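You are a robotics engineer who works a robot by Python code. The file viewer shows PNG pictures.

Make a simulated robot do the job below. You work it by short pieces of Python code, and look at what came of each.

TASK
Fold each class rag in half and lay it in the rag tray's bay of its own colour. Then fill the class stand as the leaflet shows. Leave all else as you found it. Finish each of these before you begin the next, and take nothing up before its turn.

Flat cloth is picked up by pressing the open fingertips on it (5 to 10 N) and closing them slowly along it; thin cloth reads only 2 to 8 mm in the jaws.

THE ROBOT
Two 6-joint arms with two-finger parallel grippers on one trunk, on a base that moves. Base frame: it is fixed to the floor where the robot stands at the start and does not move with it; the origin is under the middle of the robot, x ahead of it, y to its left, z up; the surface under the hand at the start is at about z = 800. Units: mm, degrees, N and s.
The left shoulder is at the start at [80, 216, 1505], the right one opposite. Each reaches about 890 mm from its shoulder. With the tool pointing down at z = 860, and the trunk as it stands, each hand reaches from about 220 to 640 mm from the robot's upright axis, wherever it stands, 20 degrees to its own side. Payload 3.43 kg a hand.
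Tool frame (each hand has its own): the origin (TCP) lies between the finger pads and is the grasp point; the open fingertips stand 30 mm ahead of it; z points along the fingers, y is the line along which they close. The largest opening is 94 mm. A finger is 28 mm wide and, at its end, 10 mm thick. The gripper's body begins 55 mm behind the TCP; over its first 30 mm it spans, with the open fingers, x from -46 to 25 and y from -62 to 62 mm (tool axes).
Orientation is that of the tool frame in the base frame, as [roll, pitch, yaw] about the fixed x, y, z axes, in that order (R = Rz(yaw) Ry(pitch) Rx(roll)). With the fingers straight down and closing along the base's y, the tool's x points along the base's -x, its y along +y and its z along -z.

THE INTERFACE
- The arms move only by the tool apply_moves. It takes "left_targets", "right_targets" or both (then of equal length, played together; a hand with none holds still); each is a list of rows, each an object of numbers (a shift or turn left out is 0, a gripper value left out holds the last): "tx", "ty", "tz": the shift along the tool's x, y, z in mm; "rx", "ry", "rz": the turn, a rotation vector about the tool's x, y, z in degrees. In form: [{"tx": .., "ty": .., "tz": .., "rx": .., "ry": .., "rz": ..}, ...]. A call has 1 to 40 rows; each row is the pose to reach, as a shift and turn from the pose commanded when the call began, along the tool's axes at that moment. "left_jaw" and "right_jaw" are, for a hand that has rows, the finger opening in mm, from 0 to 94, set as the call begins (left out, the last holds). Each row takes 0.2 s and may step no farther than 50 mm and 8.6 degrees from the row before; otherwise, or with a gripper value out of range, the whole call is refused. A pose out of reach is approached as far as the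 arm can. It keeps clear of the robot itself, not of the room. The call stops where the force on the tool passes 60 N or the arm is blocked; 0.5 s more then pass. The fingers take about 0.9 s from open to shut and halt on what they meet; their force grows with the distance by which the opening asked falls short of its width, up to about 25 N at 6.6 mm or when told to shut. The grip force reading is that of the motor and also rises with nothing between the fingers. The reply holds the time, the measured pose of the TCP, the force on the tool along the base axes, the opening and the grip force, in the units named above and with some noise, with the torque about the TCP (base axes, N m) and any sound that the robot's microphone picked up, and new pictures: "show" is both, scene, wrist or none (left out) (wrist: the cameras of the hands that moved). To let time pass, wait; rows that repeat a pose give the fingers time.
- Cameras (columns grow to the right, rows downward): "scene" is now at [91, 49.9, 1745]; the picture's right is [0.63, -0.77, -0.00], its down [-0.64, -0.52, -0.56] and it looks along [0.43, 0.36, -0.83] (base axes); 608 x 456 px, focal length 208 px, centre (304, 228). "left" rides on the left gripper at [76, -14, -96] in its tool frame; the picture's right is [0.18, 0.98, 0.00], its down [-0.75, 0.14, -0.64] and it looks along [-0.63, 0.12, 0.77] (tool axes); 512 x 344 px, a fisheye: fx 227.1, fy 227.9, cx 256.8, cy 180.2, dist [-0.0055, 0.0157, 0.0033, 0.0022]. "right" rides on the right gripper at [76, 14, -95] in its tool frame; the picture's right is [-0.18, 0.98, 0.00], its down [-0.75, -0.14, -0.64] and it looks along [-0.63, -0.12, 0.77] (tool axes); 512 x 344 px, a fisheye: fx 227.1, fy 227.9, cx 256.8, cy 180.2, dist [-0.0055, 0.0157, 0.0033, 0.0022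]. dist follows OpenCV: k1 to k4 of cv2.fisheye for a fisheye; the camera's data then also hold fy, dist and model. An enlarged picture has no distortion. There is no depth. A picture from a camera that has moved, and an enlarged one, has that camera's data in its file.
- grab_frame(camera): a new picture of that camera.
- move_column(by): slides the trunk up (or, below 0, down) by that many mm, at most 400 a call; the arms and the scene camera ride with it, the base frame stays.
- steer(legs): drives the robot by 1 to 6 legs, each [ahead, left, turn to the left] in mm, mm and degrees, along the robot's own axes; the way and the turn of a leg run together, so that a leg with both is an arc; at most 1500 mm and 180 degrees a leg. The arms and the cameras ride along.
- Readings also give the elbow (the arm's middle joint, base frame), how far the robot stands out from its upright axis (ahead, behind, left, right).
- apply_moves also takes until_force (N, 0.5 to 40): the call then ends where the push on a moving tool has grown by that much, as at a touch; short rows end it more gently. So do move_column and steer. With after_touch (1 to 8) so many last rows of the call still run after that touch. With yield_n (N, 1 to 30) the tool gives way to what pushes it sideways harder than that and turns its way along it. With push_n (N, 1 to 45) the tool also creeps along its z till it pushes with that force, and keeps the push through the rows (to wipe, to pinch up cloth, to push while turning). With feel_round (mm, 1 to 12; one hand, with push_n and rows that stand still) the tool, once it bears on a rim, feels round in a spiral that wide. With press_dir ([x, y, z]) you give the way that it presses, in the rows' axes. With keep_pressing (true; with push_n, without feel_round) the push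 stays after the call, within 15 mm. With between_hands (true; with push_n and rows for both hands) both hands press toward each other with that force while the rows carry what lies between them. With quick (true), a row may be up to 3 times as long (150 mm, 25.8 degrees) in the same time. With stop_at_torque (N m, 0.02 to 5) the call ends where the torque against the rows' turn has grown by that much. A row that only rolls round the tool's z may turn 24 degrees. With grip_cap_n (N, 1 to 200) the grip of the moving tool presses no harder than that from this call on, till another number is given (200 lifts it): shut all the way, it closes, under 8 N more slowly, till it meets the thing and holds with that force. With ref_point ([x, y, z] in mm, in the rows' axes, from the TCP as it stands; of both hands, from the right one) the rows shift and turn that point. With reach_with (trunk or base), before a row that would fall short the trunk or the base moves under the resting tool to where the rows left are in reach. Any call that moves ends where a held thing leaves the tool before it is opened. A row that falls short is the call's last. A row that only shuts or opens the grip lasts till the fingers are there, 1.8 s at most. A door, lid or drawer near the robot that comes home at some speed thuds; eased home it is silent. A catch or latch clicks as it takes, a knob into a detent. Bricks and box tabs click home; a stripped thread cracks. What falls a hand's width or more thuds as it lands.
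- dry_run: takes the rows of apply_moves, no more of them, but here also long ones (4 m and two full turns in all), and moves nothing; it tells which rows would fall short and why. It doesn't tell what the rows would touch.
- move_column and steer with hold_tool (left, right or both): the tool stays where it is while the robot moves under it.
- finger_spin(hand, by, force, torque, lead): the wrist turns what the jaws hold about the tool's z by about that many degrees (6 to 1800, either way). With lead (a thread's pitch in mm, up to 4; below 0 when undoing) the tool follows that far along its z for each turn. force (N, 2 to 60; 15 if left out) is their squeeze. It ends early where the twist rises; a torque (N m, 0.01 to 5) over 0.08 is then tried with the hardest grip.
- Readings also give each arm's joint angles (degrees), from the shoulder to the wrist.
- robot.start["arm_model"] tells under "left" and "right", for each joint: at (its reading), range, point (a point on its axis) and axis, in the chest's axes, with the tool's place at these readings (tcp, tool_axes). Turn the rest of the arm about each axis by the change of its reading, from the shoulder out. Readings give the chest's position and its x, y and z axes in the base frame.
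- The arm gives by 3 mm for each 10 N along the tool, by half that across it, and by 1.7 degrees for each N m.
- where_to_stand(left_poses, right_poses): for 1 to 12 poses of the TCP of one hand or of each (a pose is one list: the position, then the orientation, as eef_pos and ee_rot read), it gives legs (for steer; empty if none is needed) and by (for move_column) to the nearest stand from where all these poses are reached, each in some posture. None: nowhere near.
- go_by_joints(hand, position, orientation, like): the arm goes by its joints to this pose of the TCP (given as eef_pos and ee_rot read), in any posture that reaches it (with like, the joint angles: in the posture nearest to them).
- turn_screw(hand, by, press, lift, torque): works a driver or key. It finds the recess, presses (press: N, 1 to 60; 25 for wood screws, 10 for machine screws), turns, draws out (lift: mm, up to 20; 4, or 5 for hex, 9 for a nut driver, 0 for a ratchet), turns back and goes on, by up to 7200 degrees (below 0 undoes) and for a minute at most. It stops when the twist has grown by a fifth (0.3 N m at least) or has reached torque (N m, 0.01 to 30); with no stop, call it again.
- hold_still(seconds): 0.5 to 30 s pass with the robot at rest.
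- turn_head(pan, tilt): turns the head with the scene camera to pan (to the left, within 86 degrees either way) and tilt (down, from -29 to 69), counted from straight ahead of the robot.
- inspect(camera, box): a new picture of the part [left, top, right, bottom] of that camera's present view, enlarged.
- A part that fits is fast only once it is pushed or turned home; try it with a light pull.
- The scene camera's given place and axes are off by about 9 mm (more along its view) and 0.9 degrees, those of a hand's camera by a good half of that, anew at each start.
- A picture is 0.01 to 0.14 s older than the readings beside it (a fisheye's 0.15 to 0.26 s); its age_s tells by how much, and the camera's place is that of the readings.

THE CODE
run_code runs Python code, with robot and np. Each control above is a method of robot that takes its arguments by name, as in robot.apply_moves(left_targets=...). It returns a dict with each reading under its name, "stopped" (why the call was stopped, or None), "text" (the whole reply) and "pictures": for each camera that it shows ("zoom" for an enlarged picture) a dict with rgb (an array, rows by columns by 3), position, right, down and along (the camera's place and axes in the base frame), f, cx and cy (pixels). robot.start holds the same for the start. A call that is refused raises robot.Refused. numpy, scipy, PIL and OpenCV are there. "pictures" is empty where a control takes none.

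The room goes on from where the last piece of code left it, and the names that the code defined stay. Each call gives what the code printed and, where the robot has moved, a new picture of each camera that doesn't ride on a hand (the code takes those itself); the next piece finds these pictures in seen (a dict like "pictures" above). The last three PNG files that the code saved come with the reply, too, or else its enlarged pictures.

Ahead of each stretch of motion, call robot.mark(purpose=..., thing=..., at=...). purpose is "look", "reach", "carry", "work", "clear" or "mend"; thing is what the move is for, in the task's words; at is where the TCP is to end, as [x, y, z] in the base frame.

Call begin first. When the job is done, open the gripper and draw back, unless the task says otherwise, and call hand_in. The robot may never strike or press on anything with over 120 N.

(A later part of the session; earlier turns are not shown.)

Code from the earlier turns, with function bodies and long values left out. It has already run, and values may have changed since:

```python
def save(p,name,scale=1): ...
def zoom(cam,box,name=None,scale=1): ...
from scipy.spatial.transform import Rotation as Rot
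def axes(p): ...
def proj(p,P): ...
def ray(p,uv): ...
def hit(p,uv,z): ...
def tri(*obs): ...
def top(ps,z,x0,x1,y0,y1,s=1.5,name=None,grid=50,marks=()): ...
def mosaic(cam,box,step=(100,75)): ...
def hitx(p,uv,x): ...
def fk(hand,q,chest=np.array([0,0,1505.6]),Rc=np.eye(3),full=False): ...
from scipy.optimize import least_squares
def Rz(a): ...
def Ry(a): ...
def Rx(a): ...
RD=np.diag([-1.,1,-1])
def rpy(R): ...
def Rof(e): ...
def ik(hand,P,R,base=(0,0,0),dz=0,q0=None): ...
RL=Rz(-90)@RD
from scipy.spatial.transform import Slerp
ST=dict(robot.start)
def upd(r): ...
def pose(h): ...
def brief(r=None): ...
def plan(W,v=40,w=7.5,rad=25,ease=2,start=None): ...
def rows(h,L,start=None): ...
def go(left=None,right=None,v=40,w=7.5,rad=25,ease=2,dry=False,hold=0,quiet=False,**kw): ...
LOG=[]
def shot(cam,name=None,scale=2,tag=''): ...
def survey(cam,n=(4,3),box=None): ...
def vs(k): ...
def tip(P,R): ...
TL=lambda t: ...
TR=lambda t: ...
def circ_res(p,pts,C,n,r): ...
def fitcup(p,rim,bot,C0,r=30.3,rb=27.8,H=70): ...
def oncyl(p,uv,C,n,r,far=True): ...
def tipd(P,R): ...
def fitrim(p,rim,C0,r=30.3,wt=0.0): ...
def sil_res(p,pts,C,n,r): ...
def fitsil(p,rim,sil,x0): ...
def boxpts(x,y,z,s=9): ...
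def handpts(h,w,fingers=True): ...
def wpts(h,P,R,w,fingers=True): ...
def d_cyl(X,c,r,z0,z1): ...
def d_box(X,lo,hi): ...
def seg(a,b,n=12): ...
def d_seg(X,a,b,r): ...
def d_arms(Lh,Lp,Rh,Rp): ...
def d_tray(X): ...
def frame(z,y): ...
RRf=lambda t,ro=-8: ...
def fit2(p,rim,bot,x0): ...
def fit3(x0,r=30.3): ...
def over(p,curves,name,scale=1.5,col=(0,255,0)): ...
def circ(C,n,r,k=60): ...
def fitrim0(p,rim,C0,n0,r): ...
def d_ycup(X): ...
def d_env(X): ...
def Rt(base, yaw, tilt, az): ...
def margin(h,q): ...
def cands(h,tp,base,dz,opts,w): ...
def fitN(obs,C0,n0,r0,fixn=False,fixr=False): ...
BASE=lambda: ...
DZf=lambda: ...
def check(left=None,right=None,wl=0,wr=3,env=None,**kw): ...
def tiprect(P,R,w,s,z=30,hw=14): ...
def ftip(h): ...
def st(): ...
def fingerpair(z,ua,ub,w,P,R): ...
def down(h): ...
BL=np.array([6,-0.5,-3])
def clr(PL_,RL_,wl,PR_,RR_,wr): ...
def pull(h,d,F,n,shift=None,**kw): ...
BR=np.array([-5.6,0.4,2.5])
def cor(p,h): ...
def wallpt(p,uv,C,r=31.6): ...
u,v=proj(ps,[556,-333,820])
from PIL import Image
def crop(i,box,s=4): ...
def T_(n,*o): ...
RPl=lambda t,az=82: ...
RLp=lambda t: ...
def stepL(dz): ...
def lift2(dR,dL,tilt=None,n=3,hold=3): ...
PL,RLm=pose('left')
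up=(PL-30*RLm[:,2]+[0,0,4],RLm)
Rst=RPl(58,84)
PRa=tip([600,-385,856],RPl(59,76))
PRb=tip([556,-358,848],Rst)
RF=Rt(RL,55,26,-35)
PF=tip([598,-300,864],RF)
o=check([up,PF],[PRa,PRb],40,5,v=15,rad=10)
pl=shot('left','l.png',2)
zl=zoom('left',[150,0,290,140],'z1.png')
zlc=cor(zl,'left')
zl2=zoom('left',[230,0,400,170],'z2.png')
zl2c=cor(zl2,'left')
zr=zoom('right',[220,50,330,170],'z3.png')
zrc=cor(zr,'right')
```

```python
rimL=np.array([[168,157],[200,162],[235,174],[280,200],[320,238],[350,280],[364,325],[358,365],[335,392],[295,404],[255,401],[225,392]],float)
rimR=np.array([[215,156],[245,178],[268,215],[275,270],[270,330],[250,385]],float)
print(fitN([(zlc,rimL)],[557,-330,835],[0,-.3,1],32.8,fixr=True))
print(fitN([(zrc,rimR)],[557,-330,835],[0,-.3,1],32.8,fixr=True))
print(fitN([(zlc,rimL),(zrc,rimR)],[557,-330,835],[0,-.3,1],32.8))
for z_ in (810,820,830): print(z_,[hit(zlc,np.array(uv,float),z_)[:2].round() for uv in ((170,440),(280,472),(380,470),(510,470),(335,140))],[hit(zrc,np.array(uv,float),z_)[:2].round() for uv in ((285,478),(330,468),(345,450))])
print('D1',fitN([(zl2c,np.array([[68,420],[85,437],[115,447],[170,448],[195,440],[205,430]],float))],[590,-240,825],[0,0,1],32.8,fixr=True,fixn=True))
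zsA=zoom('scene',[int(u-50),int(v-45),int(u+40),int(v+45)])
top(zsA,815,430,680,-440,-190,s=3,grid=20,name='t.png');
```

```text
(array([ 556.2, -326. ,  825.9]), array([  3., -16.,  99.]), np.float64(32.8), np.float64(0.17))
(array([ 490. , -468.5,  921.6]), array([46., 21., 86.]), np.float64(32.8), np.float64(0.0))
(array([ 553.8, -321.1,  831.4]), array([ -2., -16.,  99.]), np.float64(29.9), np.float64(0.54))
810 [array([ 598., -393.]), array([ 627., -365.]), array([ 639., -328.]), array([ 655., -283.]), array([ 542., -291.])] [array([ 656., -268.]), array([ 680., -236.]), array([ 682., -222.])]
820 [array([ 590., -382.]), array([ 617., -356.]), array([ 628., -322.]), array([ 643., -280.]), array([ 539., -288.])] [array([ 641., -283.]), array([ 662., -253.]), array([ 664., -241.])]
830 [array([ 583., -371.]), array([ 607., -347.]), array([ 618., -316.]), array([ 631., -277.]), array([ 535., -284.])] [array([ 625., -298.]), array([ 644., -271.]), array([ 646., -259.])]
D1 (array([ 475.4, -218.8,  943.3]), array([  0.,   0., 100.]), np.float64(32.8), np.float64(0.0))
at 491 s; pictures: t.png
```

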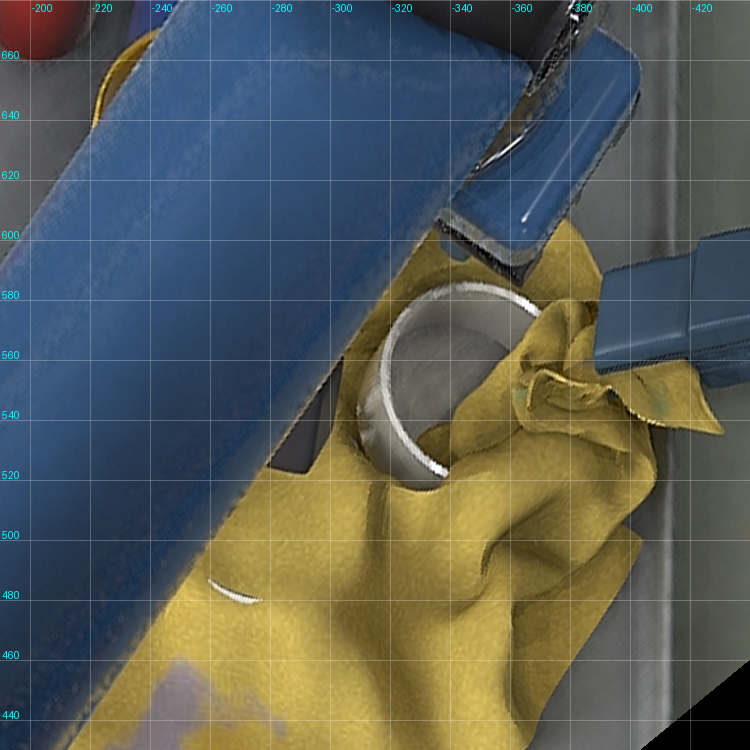

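```python
plc=cor(pl,'left')
print('Ycup',fitN([(plc,np.array([[668,305],[690,262],[745,232],[810,222],[865,235],[885,270],[865,315],[810,343],[740,350],[690,335]],float)/2)],[558,-194,884],[0,0,1],30,fixr=True,fixn=True))
print('Bcup',fitN([(plc,np.array([[652,395],[690,375],[740,368],[785,378],[775,400],[730,415],[680,417]],float)/2)],[618,-165,884],[0,0,1],30,fixr=True,fixn=True))
print('D1 rim',[hit(zl2c,np.array(uv,float),825)[:2].round() for uv in ((68,420),(115,447),(170,448),(205,430))])
T=ftip('right')
robot.mark(purpose='mend',thing='yellow rag',at=[float(x) for x in tip([557,-351,835],Rst)[0]])
r=go(right=[tip([557,-351,846],Rst),tip([557,-351,828],Rst)],v=3,rad=3,until_force=3,quiet=True); st()
zl=zoom('left',[150,0,290,140],'z1.png'); zlc=cor(zl,'left')
zr=zoom('right',[220,50,330,170],'z3.png'); zrc=cor(zr,'right')
```

```text
Ycup (array([ 472.3, -225.5,  943.2]), array([  0.,   0., 100.]), np.float64(30.0), np.float64(0.0))
Bcup (array([ 481.1, -218.5,  943.2]), array([  0.,   0., 100.]), np.float64(30.0), np.float64(0.0))
D1 rim [array([ 623., -321.]), array([ 647., -309.]), array([ 656., -286.]), array([ 648., -269.])]
t 492.7 stopped in row 8 (right hand): the force on the tool changed by as much as was asked; the commanded pose now lies on the row's line, as far along as the tool got | L tip [ 598.1 -301.2  862.6] F [0.2, 0.5, 0.0] w 21.9 | R tip [ 556.9 -352.   842.4] F [0.1, -0.6, 2.0] w 3.0
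at 493 s; pictures: scene, z1.png, z3.png
```

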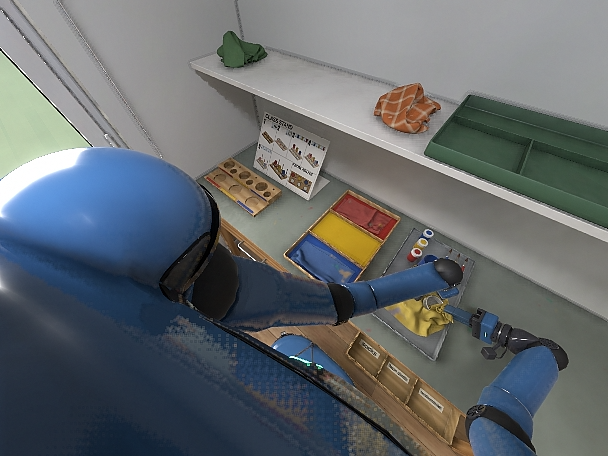

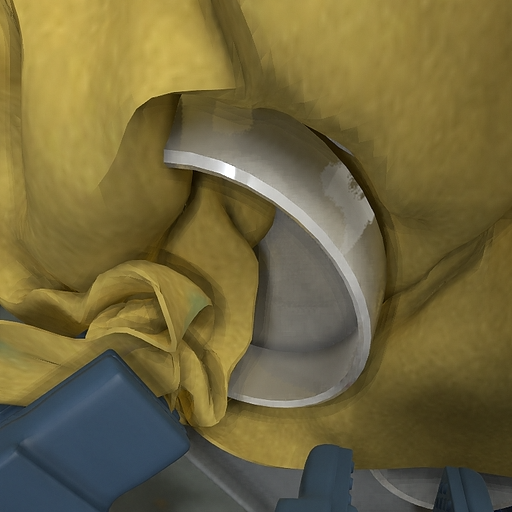

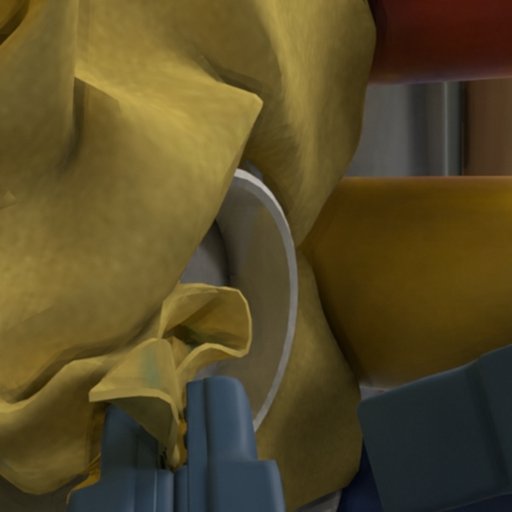

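```python
def cfit(p,uvs,z):
    X=np.array([hit(p,np.array(uv,float),z)[:2] for uv in uvs]); A=np.c_[2*X,np.ones(len(X))]; s=np.linalg.lstsq(A,(X**2).sum(1),rcond=None)[0]
    r=np.sqrt(s[2]+s[0]**2+s[1]**2); return s[:2].round(1),round(r,1),np.abs(np.linalg.norm(X-s[:2],axis=1)-r).max().round(1)
Y=np.array([[668,305],[690,262],[745,232],[810,222],[865,235],[885,270],[865,315],[810,343],[740,350],[690,335]],float)/2
B=np.array([[652,395],[690,375],[740,368],[785,378],[775,400],[730,415],[680,417]],float)/2
Rr=np.array([[815,10],[825,60],[860,110],[910,137],[975,140]],float)/2
for z_ in (880,886): print(z_,'Y',cfit(plc,Y,z_),'B',cfit(plc,B,z_),'R',cfit(plc,Rr,z_))
for z_ in (825,832): print('D1',z_,cfit(zl2c,((68,420),(85,437),(115,447),(170,448),(195,440),(205,430)),z_))
z1=zoom('left',[235,105,335,175],'z1.png')
top(cor(shot('left'),'left'),826,480,700,-400,-160,s=3.5,grid=20,name='t.png');
```

```text
880 Y (array([ 602.4, -223.9]), np.float64(30.8), np.float64(1.1)) B (array([ 671.1, -243.4]), np.float64(27.7), np.float64(1.1)) R (array([ 523.2, -189.5]), np.float64(30.5), np.float64(0.3))
886 Y (array([ 592.2, -225.9]), np.float64(27.8), np.float64(1.0)) B (array([ 654.4, -243.5]), np.float64(25.1), np.float64(1.0)) R (array([ 520.5, -194.7]), np.float64(27.6), np.float64(0.2))
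D1 825 (array([ 623.5, -288.5]), np.float64(32.0), np.float64(1.0))
D1 832 (array([ 615.9, -286. ]), np.float64(30.1), np.float64(0.9))
at 493 s; pictures: z1.png, t.png
```

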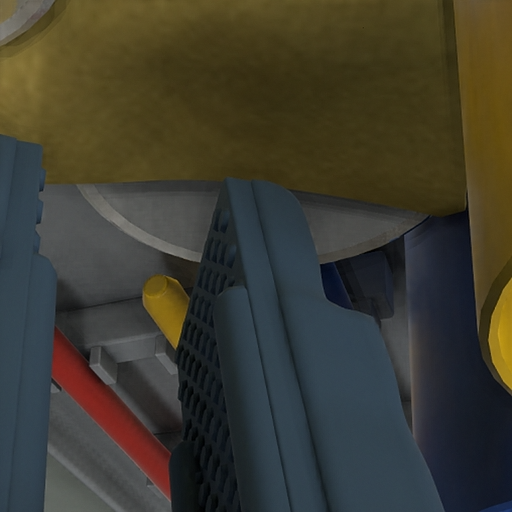

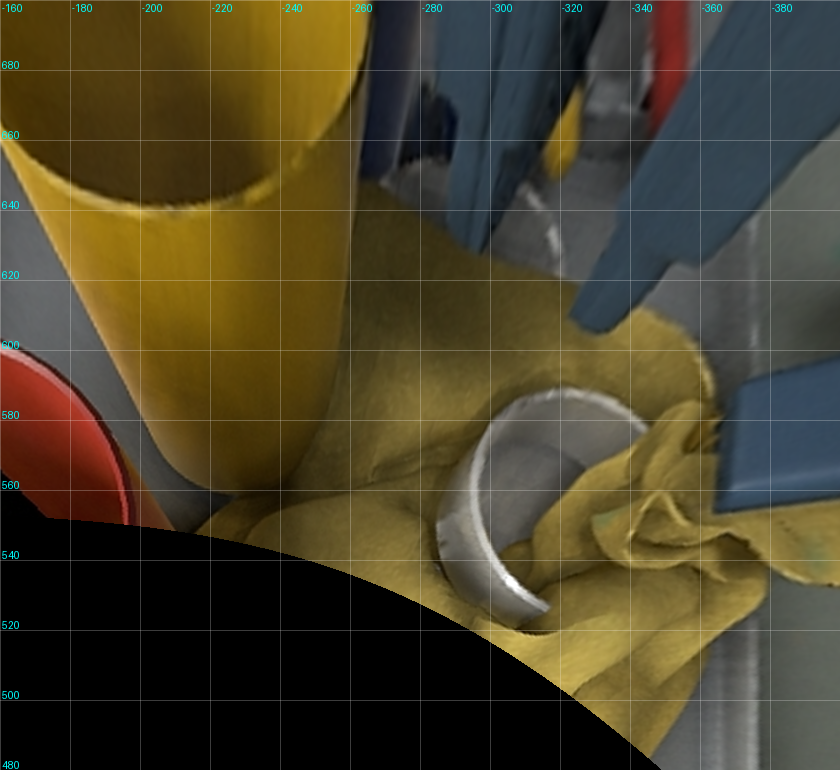

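```python
ims=[Image.fromarray(LOG[i]['rgb']).resize((896,602),Image.LANCZOS) for i in (84,91,101,102)]
W=Image.new('RGB',(1792,1204))
for k,im in enumerate(ims): W.paste(im,((k%2)*896,(k//2)*602))
W.save('a.png')
def corL(p):
    q=dict(p); q['position']=np.array(p['position'])-p['tool'][1]@(BL if p['cam']=='left' else BR); return q
p104=corL(LOG[104])
print(cfit(p104,np.array([[765,260],[785,180],[840,90],[905,25],[790,330],[850,360],[930,345],[1015,290]])/2,880),cfit(p104,np.array([[850,455],[880,405],[940,365],[1010,345],[880,468],[950,445]])/2,880))
```

```text
(array([ 579. , -217.8]), np.float64(30.9), np.float64(0.5)) (array([ 650.2, -222. ]), np.float64(29.6), np.float64(1.3))
at 493 s; pictures: a.png
```

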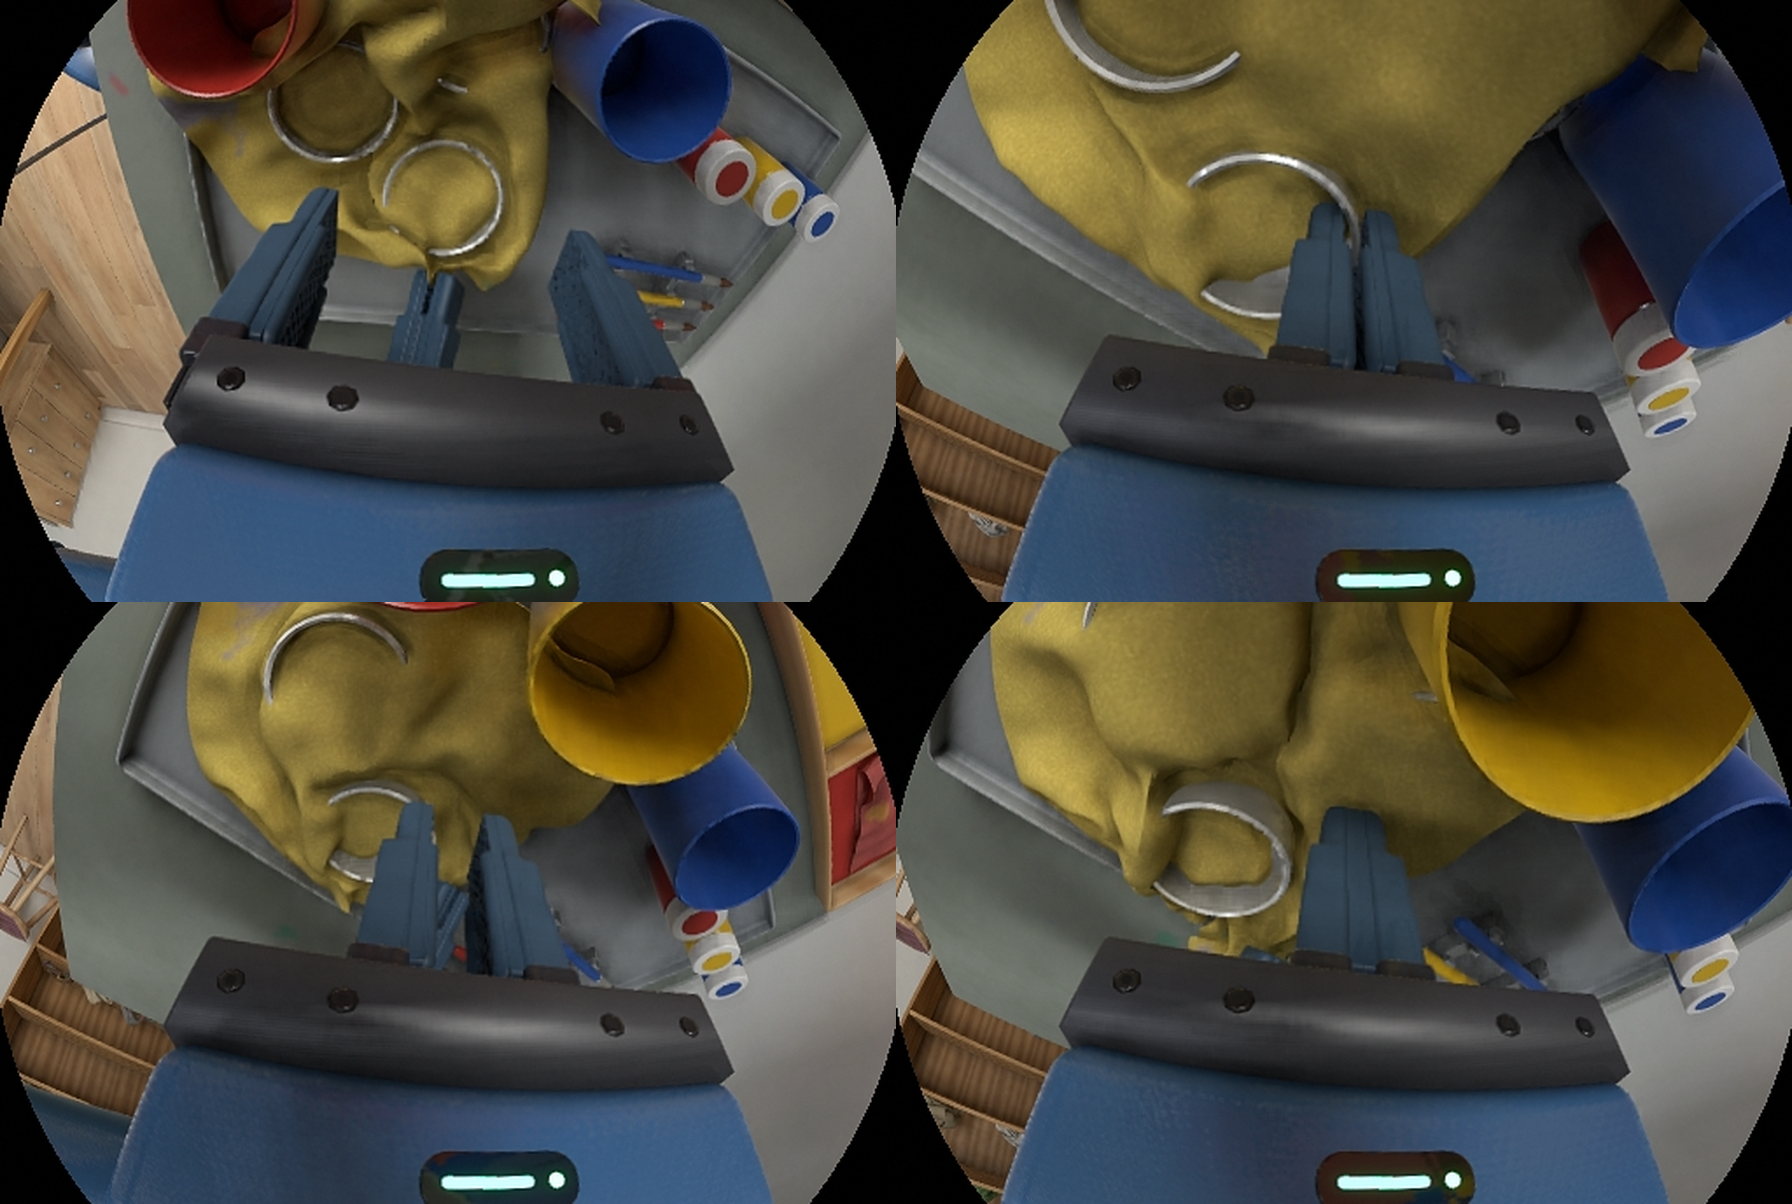

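```python
pr=shot('right'); prc=cor(pr,'right'); pl=shot('left'); plc=cor(pl,'left')
zq=zoom('right',[280,0,380,215],'z1.png'); zqc=cor(zq,'right'); print(zq['rgb'].shape)
zw=zoom('left',[300,0,500,230],'z2.png'); zwc=cor(zw,'left'); print(zw['rgb'].shape, zwc['position'], zqc['position'])
zp=zoom('right',[280,130,370,220],'z3.png'); zpc=cor(zp,'right')
```

```text
(512, 512, 3)
(512, 512, 3) [ 494.7 -245.1  943.3] [ 465.2 -442.6  921.7]
at 493 s; pictures: z1.png, z2.png, z3.png
```

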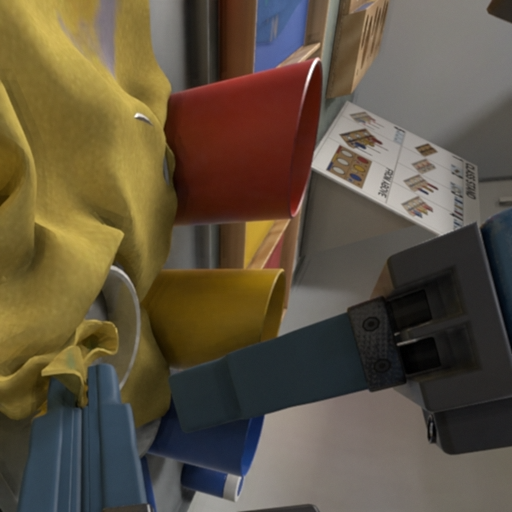

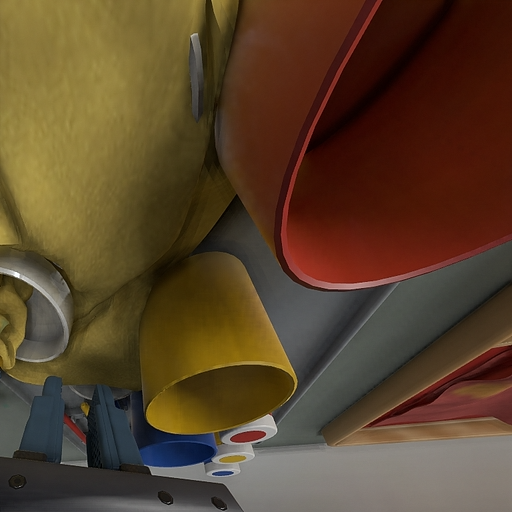

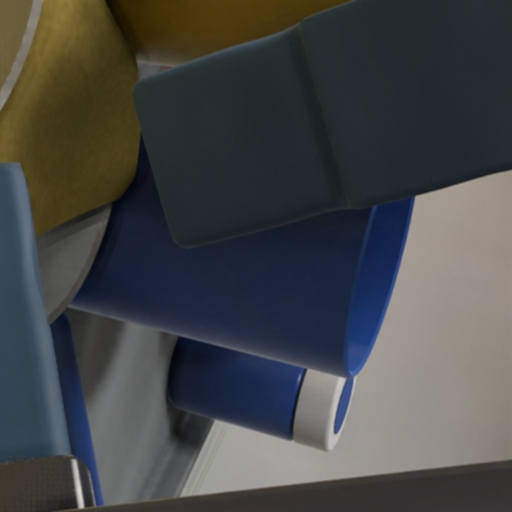

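```python
def ring(obs,C0,r0):
    # level ring, angular residuals
    def f(x):
        o=[]
        th=np.linspace(0,2*np.pi,720); X=np.c_[x[0]+x[3]*np.cos(th),x[1]+x[3]*np.sin(th),np.full_like(th,x[2])]
        for p,uvs in obs:
            D=X-p['position']; D/=np.linalg.norm(D,axis=1)[:,None]
            for uv in uvs:
                d=ray(p,np.array(uv,float)); d=d/np.linalg.norm(d); e=np.linalg.norm(D-d,axis=1); i=e.argmin(); t=D[(i+1)%719]-D[i-1]; t/=np.linalg.norm(t); w=d-D[i]; o.append(200*np.linalg.norm(w-t*(w@t)))
        return np.r_[o,0.7*(x[3]-r0)]
    s=least_squares(f,np.r_[C0,r0],diff_step=1e-4); return s.x.round(1),np.abs(s.fun).max().round(2)
print('R',ring([(zwc,[(378,0),(335,75),(295,165),(280,240),(300,280),(345,289),(420,272),(510,238)]),(zqc,[(317,60),(303,100),(294,160),(293,215),(320,100),(312,170)])],[523,-190,880],30))
print('Y',ring([(zwc,[(147,415),(165,390),(215,366),(270,365),(295,382),(275,410),(215,430),(165,430)]),(zqc,[(281,270),(268,300),(264,335),(280,330)])],[602,-224,880],30))
print('B',ring([(plc,B),(zpc,[(352,375),(348,320),(357,255),(372,208),(412,200),(395,285),(372,345)])],[680,-243,880],30))
```

```text
R (array([ 521.7, -191.9,  884. ,   28.9]), np.float64(0.79))
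Y (array([ 595.9, -225.8,  884.3,   28.6]), np.float64(1.01))
B (array([ 668.9, -243.7,  881.7,   28.7]), np.float64(1.53))
at 493 s; pictures: none, as the robot has not moved
```

```python
CRd=(522,-192); CB=(669,-244); CYr=np.array([596,-226,886.]); nYc=np.array([0,0,1.])
zA=cor(zoom('left',[150,70,270,160]),'left')
RF=Rt(RL,52,30,-38)
PF=tip([598,-344,846],RF)
print(clr(*tip([609,-353,814],RF),36,*pose('right'),4)); print(clr(*tip([648,-362,840],Rt(RL,52,36,-38)),4,*pose('right'),12))
o=check([PF],None,36,4,v=15)
robot.mark(purpose='mend',thing='yellow rag',at=[float(x) for x in PF[0]])
if o[:,:3].min()>4:
    r=go(left=[PF],v=15,left_jaw=36,quiet=True); st()
zB=cor(zoom('left',[170,50,330,190],'z2.png'),'left'); save(zA,'z1.png',1)
zs=zoom('scene',[int(u-25),int(v-30),int(u+35),int(v+20)],'z3.png')
```

```text
{'ik': (0, 0), 'elbow': (41, 54), 'env': (5, 81), 'arms': 2, 'zmin': (807, 832)}
{'ik': (0, 0), 'elbow': (36, 54), 'env': (7, 81), 'arms': 9, 'zmin': (832, 829)}
rows 5 min envL,envR,arms,-ikL,-ikR [ 3. 81.  1. -0. -0.] at [0 0 3 3 0]
at 493 s; pictures: z2.png, z1.png, z3.png
```

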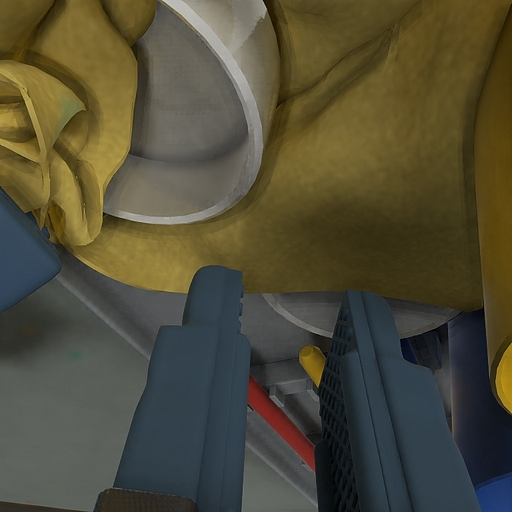

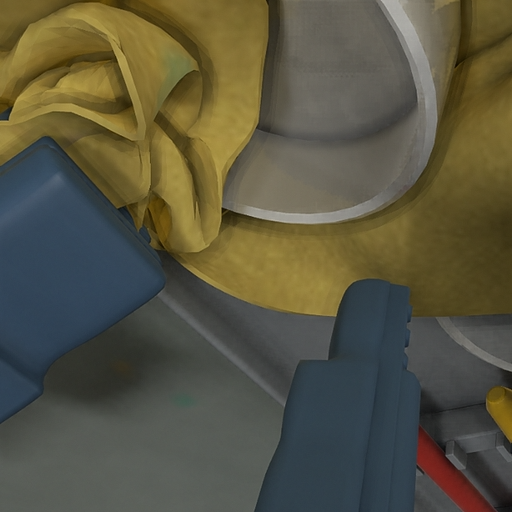

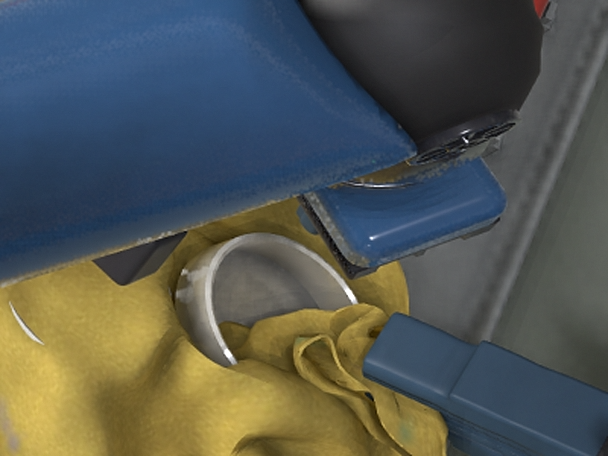

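```python
RW=Rt(Rt(RL,55,12,-35),0,6.6,55)
Wp=np.array([575,-299.5,0])
PWa=tip(Wp+[-2,-2,846],RW); PWb=tip(Wp+[0,0,824.5],RW)
PRc=tip([570,-364,851],Rst)
o=check([PWa],[PRc],20,4,v=12); print(clr(*PWb,20,*PRc,4))
Rd=Rot.from_rotvec(np.cross([0.03,-0.16,0.987],[-0.156,-0.109,0.982])).as_matrix()
print(clr(*tip(Wp+[-35,-20,828],Rd@RW),6,*PRc,4),clr(*tip(Wp+[0,0,828],Rd@RW),6,*PRc,4))
robot.mark(purpose='mend',thing='yellow rag',at=[float(x) for x in PWb[0]])
if o[:,:3].min()>4:
    r=go(left=[PWa],right=[PRc],v=12,left_jaw=20,quiet=True); st()
zl=zoom('left',[170,20,330,180],'z1.png'); zlc=cor(zl,'left')
zr=zoom('right',[200,30,330,170],'z3.png'); zrc=cor(zr,'right')
```

```text
rows 4 min envL,envR,arms,-ikL,-ikR [ 7. 73. 25. -0. -0.] at [0 3 3 2 3]
{'ik': (0, 0), 'elbow': (47, 51), 'env': (16, 73), 'arms': 27, 'zmin': (819, 841)}
{'ik': (0, 0), 'elbow': (64, 51), 'env': (33, 73), 'arms': 31, 'zmin': (820, 841)} {'ik': (0, 0), 'elbow': (60, 51), 'env': (23, 73), 'arms': 34, 'zmin': (820, 841)}
t 494.7 None | L tip [ 573.1 -301.9  845.5] F [0.3, -0.1, -0.6] w 19.8 | R tip [ 568.9 -362.3  848.7] F [-0.9, 0.5, 0.0] w 3.0
at 495 s; pictures: scene, z1.png, z3.png
```

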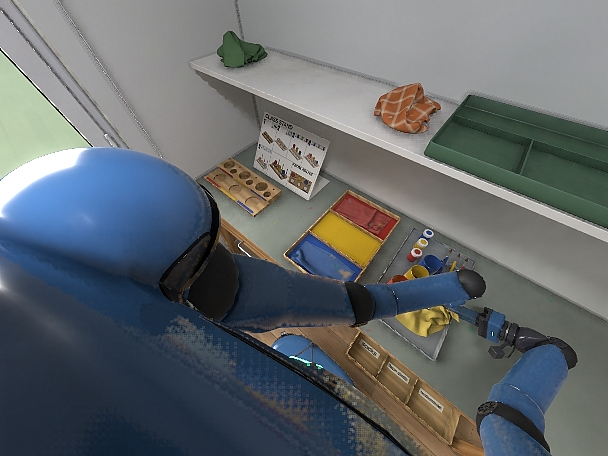

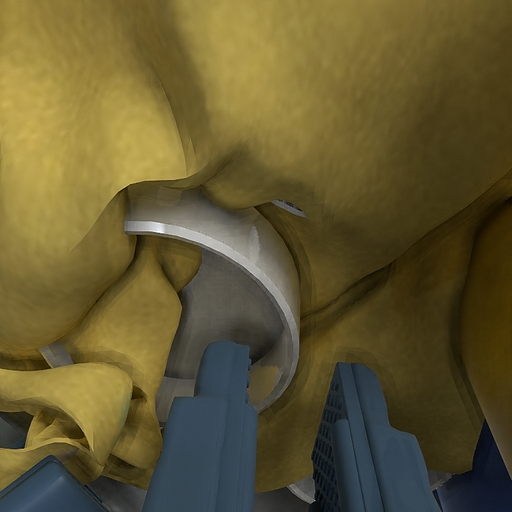

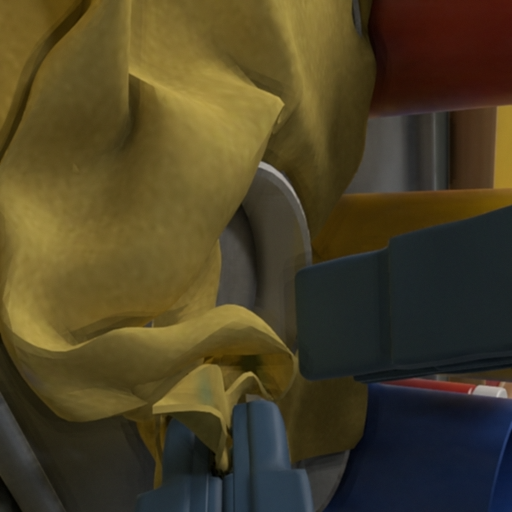

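```python
rimL=np.array([[128,226],[160,228],[200,238],[240,262],[275,297],[293,335],[292,370],[275,398],[55,358]],float)
f0=fitN([(zlc,rimL)],[557,-326,828],[0,-.2,1],32.8,fixr=True); print(f0)
print(fitN([(zlc,rimL[:-1])],[557,-326,828],[0,-.2,1],32.8,fixr=True))
C0=f0[0]; n0=np.array(f0[1])/100; n0/=np.linalg.norm(n0)
a55=np.array([np.cos(np.radians(55)),np.sin(np.radians(55)),0]); e=a55-n0*(a55@n0)/n0[2]*np.array([0,0,0])-np.array([0,0,(a55@n0)/n0[2]]); e/=np.linalg.norm(e)
print('rim at 55',C0+32.8*e)
```

```text
(array([ 555.7, -324.6,  826.2]), array([  4., -19.,  98.]), np.float64(32.8), np.float64(0.28))
(array([ 560. , -325.2,  818.4]), array([  0., -26.,  97.]), np.float64(32.8), np.float64(0.2))
rim at 55 [ 574.3 -298.   830.6]
at 495 s; pictures: none, as the robot has not moved
```

```python
PWb=tip([574,-298.8,824.5],RW)
r=go(left=[tip([574,-299,838],RW),PWb],v=5,rad=4,until_force=3,quiet=True); st()
if ftip('left')[2]<828:
    r=upd(robot.apply_moves(left_targets=[{}]*7,left_jaw=0,grip_cap_n=20)); st()
zl=zoom('left',[170,50,330,210],'z1.png'); zlc=cor(zl,'left')
zr=zoom('right',[200,30,330,170],'z3.png'); zrc=cor(zr,'right')
```

```text
t 496.5 None | L tip [ 574.8 -298.5  823.2] F [0.0, -0.4, -0.3] w 19.8 | R tip [ 569.1 -362.3  849. ] F [-0.1, 0.2, 0.0] w 3.0
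t 498.7 None | L tip [ 574.5 -298.2  825. ] F [-1.2, 0.1, -0.2] w 6.7 | R tip [ 569.1 -362.3  849. ] F [-0.2, 0.1, 1.0] w 3.0
at 499 s; pictures: scene, z1.png, z3.png
```

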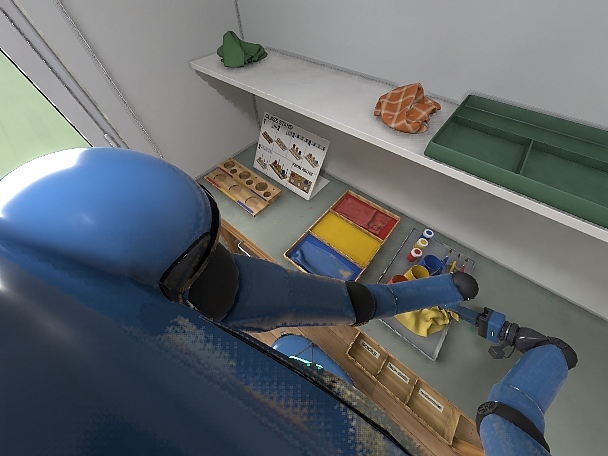

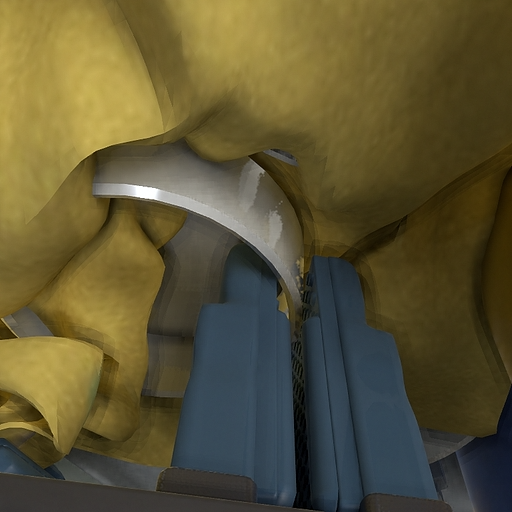

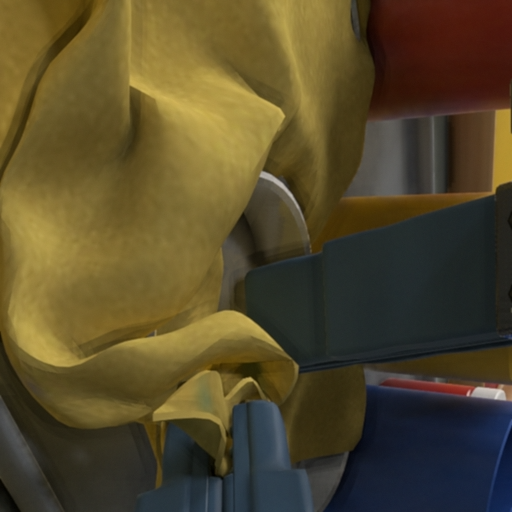

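```python
rimL=np.array([[95,190],[130,191],[170,198],[215,215],[255,243],[280,272],[295,305],[8,325],[20,340],[145,395],[180,396]],float)
f0=fitN([(zlc,rimL)],[557,-326,828],[0,-.2,1],32.8,fixr=True); print(f0)
C0=np.array(f0[0]); n0=np.array(f0[1])/100; n0/=np.linalg.norm(n0)
def dishpts(C,n):
    a=np.cross(n,[1,0,0]); a/=np.linalg.norm(a); b=np.cross(n,a); th=np.radians(np.arange(0,360,15))
    return C-20*n+33.5*(np.outer(np.cos(th),a)+np.outer(np.sin(th),b))
print('lowest',dishpts(C0,n0)[:,2].min())
n1=np.array([np.sin(np.radians(11))*np.cos(np.radians(-145)),np.sin(np.radians(11))*np.sin(np.radians(-145)),np.cos(np.radians(11))])
ax=np.cross(n0,n1); Rd=Rot.from_rotvec(ax/np.linalg.norm(ax)*np.arcsin(np.linalg.norm(ax))).as_matrix()
TL0=ftip('left'); C1=TL0+Rd@(C0-TL0); print(C1,'lowest',dishpts(C1,n1)[:,2].min())
```

```text
(array([ 557.6, -323.8,  826.5]), array([  6., -13.,  99.]), np.float64(32.8), np.float64(0.26))
lowest 801.9325796309598
[ 556.9 -323.3  823.3] lowest 797.2804860666913
at 499 s; pictures: none, as the robot has not moved
```

```python
PL,RLm=pose('left'); R1=Rd@RLm
dv=np.array([np.cos(np.radians(-151)),np.sin(np.radians(-151)),0])
Wa=tip(TL0+[0,0,5.7]+2*dv,R1); Wb=tip(TL0+[0,0,5.7]+43*dv,R1)
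o=check([Wa,Wb],None,6,4,v=6,w=4,rad=3)
robot.mark(purpose='mend',thing='yellow rag',at=[float(x) for x in Wb[0]])
r=go(left=[Wa,Wb],v=6,w=4,rad=3,until_force=4,quiet=True); st()
zl=zoom('left',[150,20,350,220],'z1.png'); zlc=cor(zl,'left')
zr=zoom('right',[180,10,330,170],'z2.png'); zrc=cor(zr,'right')
zs=zoom('scene',[int(u-45),int(v-35),int(u+35),int(v+35)],'z3.png')
```

```text
rows 12 min envL,envR,arms,-ikL,-ikR [22. 73. 25. -0. -0.] at [0 0 7 4 0]
t 502.0 None | L tip [ 536.1 -317.8  830.6] F [0.2, 0.2, -0.3] w 6.7 | R tip [ 569.2 -362.3  849.1] F [0.6, -0.5, -0.2] w 3.0
at 502 s; pictures: scene, z1.png, z2.png, z3.png
```

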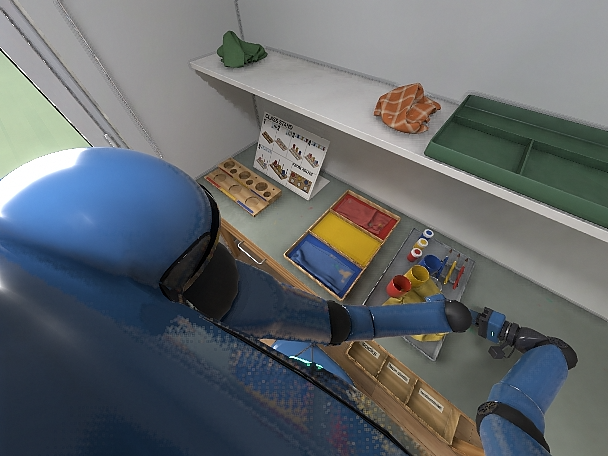

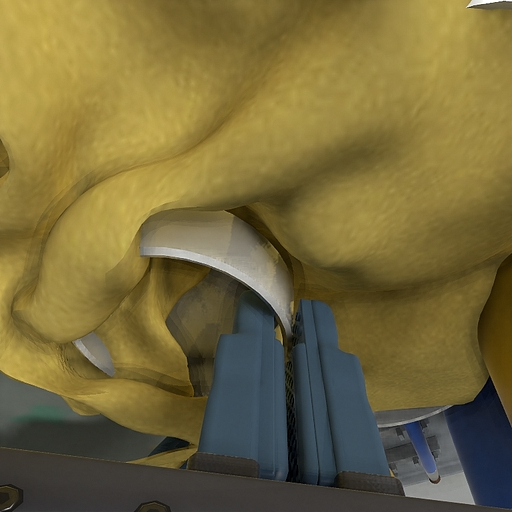

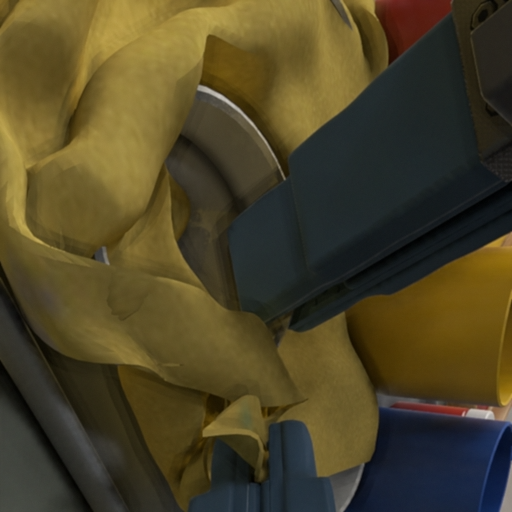

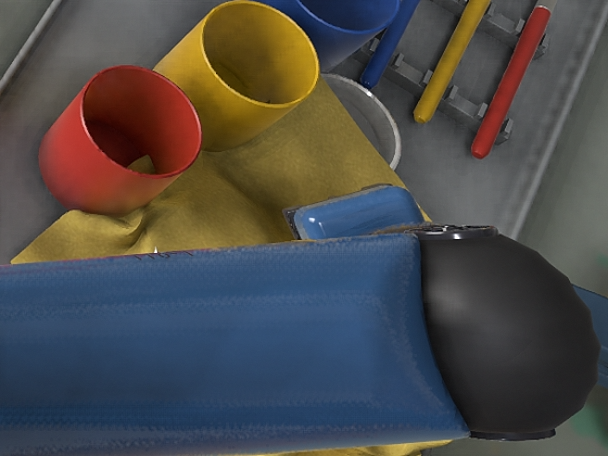

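```python
rimL=np.array([[142,250],[175,254],[215,266],[250,287],[278,312],[80,345],[95,362],[110,374]],float)
print(fitN([(zlc,rimL)],[520,-343,828],[-.15,-.1,1],32.8,fixr=True))
T1=ftip('left'); PL,RLm=pose('left'); Cn=T1+(C1-TL0); print('C now',Cn)
ax=np.cross(n1,[0,0,1.]); Rf=Rot.from_rotvec(ax/np.linalg.norm(ax)*np.radians(11)).as_matrix()
D=dishpts(Cn,n1); piv=D[D[:,2].argmin()]; Tf=piv+Rf@(T1-piv); print('pivot',piv,'flat tip',Tf)
sl=Slerp([0,1],Rot.from_matrix([np.eye(3),Rf]))
L=[tip(piv+sl(s).as_matrix()@(T1-piv),sl(s).as_matrix()@RLm) for s in np.linspace(0.1,1,10)]+[tip(Tf+[0,0,-k],Rf@RLm) for k in (1.5,3,4.5)]
r=upd(robot.apply_moves(left_targets=rows('left',L),until_force=2.5)); st(); print(ST['left_ee_rot'],ST['left_ft_torque'])
zl=zoom('left',[150,20,350,220],'z1.png'); zlc=cor(zl,'left')
zr=zoom('right',[180,10,330,170],'z2.png'); zrc=cor(zr,'right')
```

```text
(array([ 514.1, -338.5,  837.6]), array([-21., -23.,  95.]), np.float64(32.8), np.float64(0.16))
C now [ 518.5 -342.9  828.9]
pivot [ 493.  -356.9  802.9] flat tip [ 539.5 -315.4  819.1]
t 507.7 stopped in row 13 (left hand): the force on the tool changed by as much as was asked; the commanded pose now lies on the row's line, as far along as the tool got | L tip [ 539.9 -316.1  820.5] F [0.7, -0.3, 1.2] w 6.7 | R tip [ 569.1 -362.3  849. ] F [0.9, 1.2, -0.4] w 3.0
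[177.6, 19.1, 144.1] [0.04, 0.02, -0.01]
at 508 s; pictures: scene, z1.png, z2.png
```

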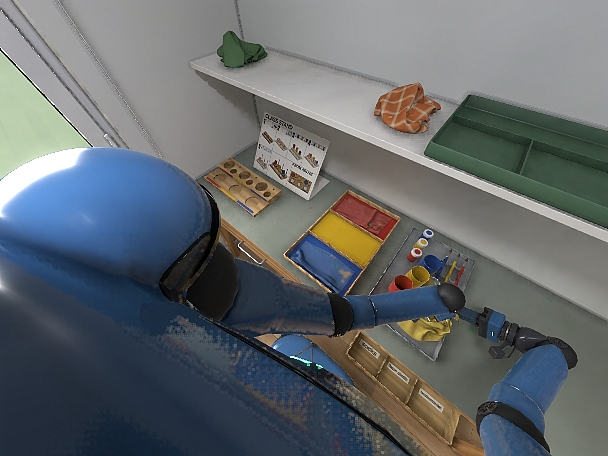

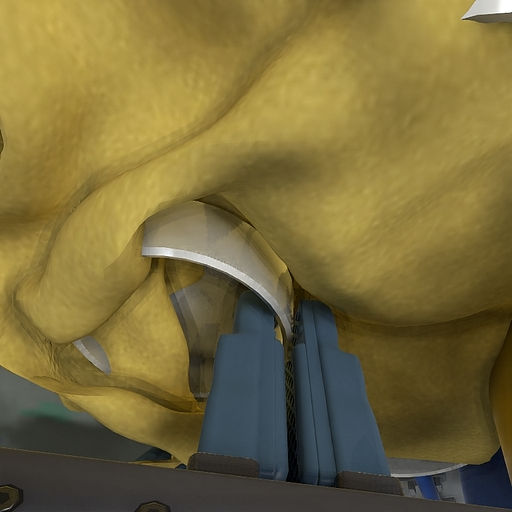

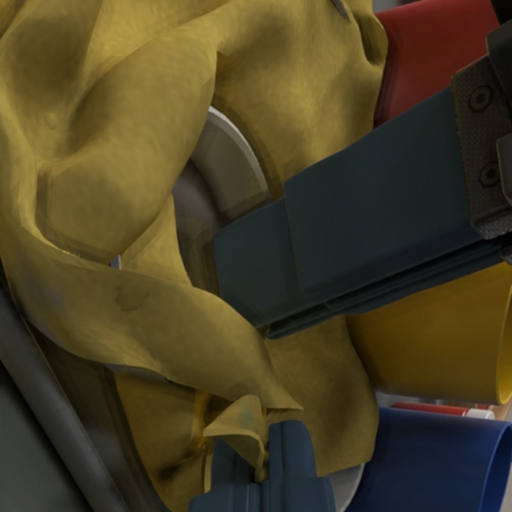

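```python
za=zoom('left',[180,85,290,195],'z1.png'); zac=cor(za,'left')
zb=zoom('right',[205,35,290,135],'z2.png'); zbc=cor(zb,'right')
zs=zoom('scene',[int(u-35),int(v-10),int(u+25),int(v+40)],'z3.png')
```

```text
at 508 s; pictures: z1.png, z2.png, z3.png
```

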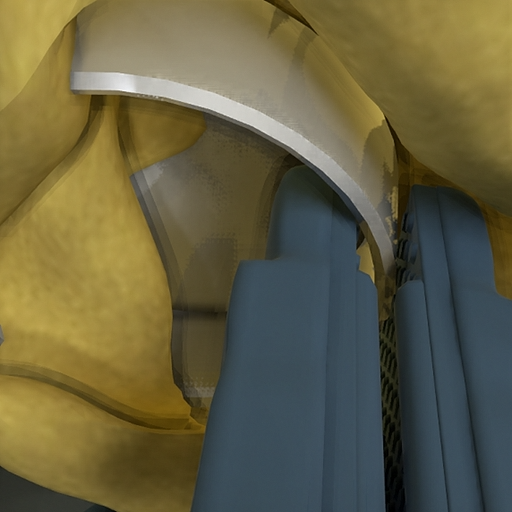

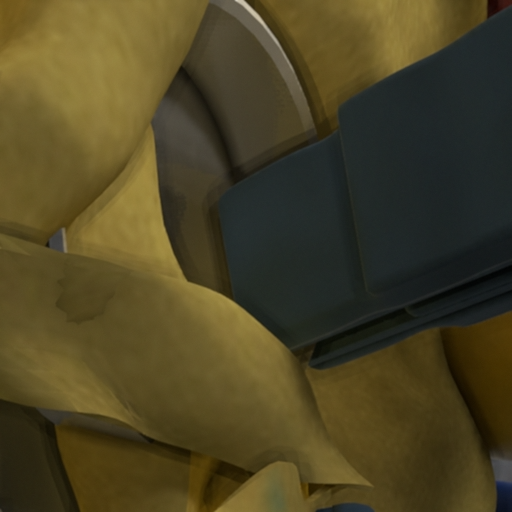

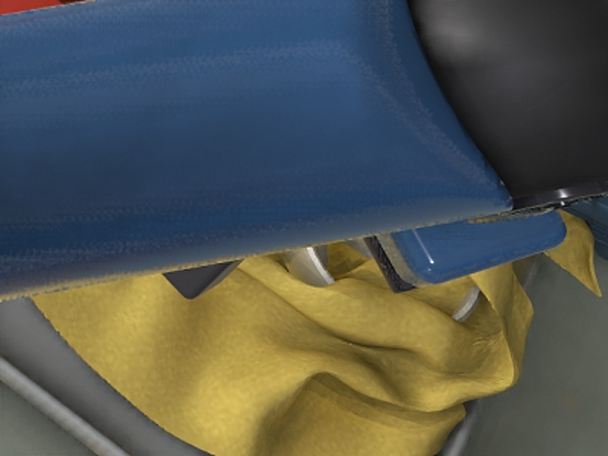

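```python
rl=np.array([[75,82],[130,83],[200,98],[270,127],[330,172],[370,220],[388,270],[187,392],[210,392]],float)
rl2=np.array([[80,345],[93,361],[108,373]],float)
rr=np.array([[228,2],[265,40],[295,85],[313,135],[58,238]],float)
print(fitN([(zac,rl)],[520,-343,825],[0,0,1],32.8,fixr=True))
fa=fitN([(zac,rl),(zlc,rl2)],[520,-343,825],[0,0,1],32.8,fixr=True); print(fa)
print(fitN([(zac,rl),(zlc,rl2),(zbc,rr)],[520,-343,825],[0,0,1],32.8,fixr=True))
for uv in ((135,175),(205,125),(175,310)): print(hit(zac,np.array(uv,float),806).round())
zsB=zoom('scene',[int(u-50),int(v-45),int(u+40),int(v+45)])
a=top(zsA,815,400,680,-440,-180,s=3,grid=20); b=top(zsB,815,400,680,-440,-180,s=3,grid=20)
W=Image.new('RGB',(1570,840)); W.paste(a,(0,0)); W.paste(b,(790,0)); W.save('t.png')
```

```text
(array([ 524.5, -341.7,  823. ]), array([  0.,  -6., 100.]), np.float64(32.8), np.float64(0.2))
(array([ 523.4, -341.9,  824.2]), array([  4.,  -0., 100.]), np.float64(32.8), np.float64(0.86))
(array([ 522.6, -339.8,  826.3]), array([  6.,  -1., 100.]), np.float64(32.8), np.float64(2.31))
[ 521. -346.  806.]
[ 517. -331.  806.]
[ 550. -359.  806.]
at 508 s; pictures: t.png
```

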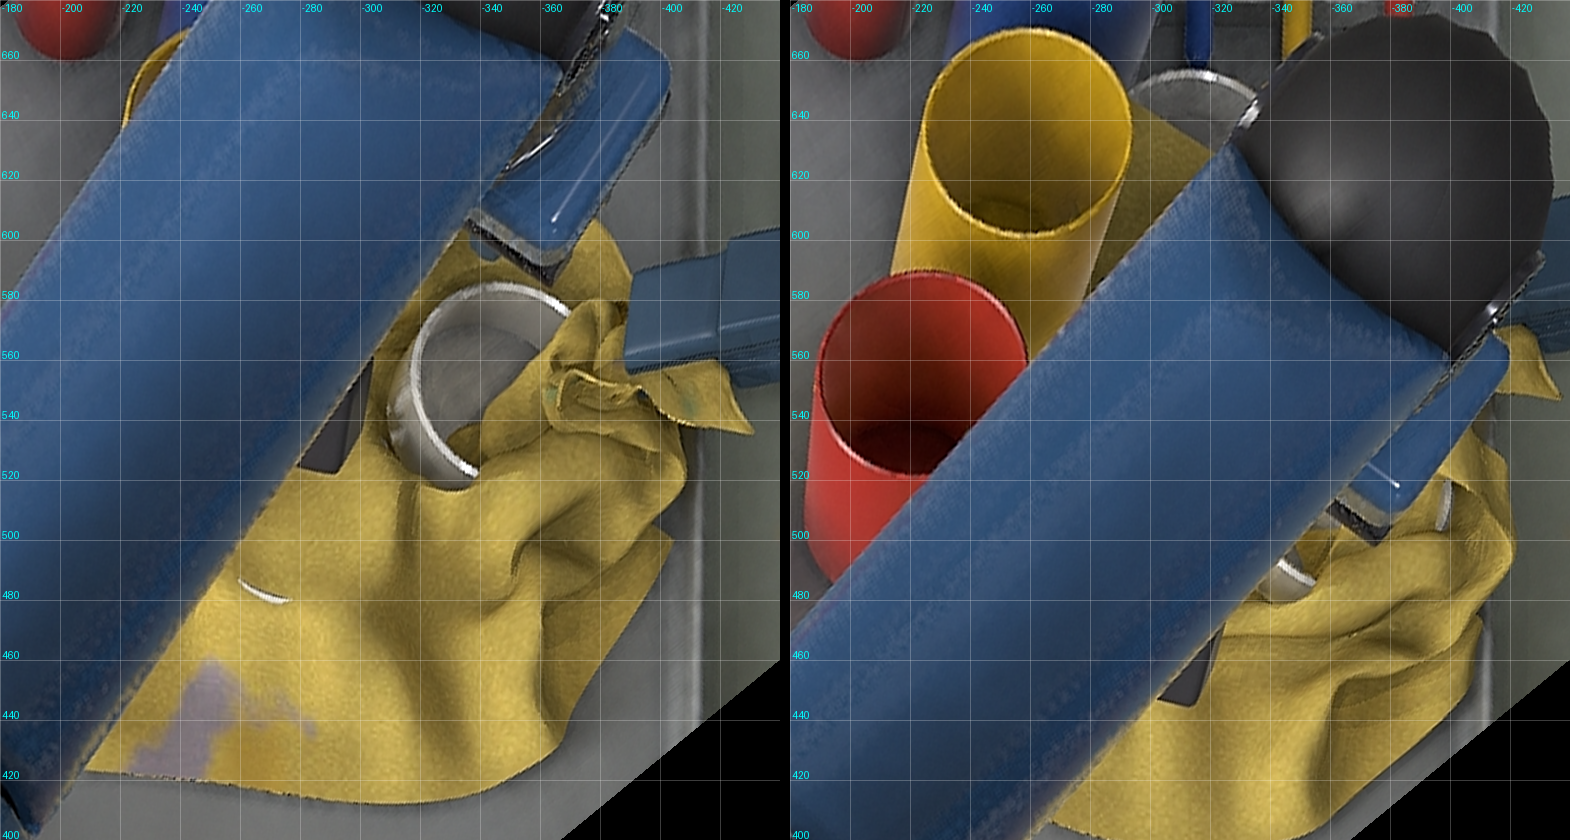

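```python
PL,RLm=pose('left')
r=go(left=[(PL+[0,0,-2],RLm)],v=2,quiet=True,hold=1); st()
Pn=tip([568,-366,912],RPl(58,84))
o=check(None,[Pn],6,4,v=8)
robot.mark(purpose='mend',thing='yellow rag',at=[float(x) for x in Pn[0]])
if o[:,2].min()>6:
    r=go(right=[Pn],v=8,until_force=3,quiet=True); st()
zl=zoom('left',[130,40,350,240],'z1.png'); zlc=cor(zl,'left')
pr=shot('right','r.png',2)
zs=zoom('scene',[int(u-45),int(v-35),int(u+35),int(v+35)],'z3.png')
```

```text
t 508.5 None | L tip [ 539.9 -316.2  820.2] F [0.3, -0.3, 3.6] w 6.7 | R tip [ 568.9 -362.3  849.1] F [1.1, -0.9, 0.0] w 3.0
rows 10 min envL,envR,arms,-ikL,-ikR [19. 74. 19. -0. -0.] at [0 0 9 0 9]
t 511.4 stopped in row 8 (right hand): the force on the tool changed by as much as was asked; the commanded pose now lies on the row's line, as far along as the tool got | L tip [ 541.4 -316.   819.3] F [0.0, 0.6, 1.8] w 6.8 | R tip [ 568.6 -367.7  895.1] F [0.3, -0.4, -2.5] w 3.6
at 511 s; pictures: scene, z1.png, r.png, z3.png
```

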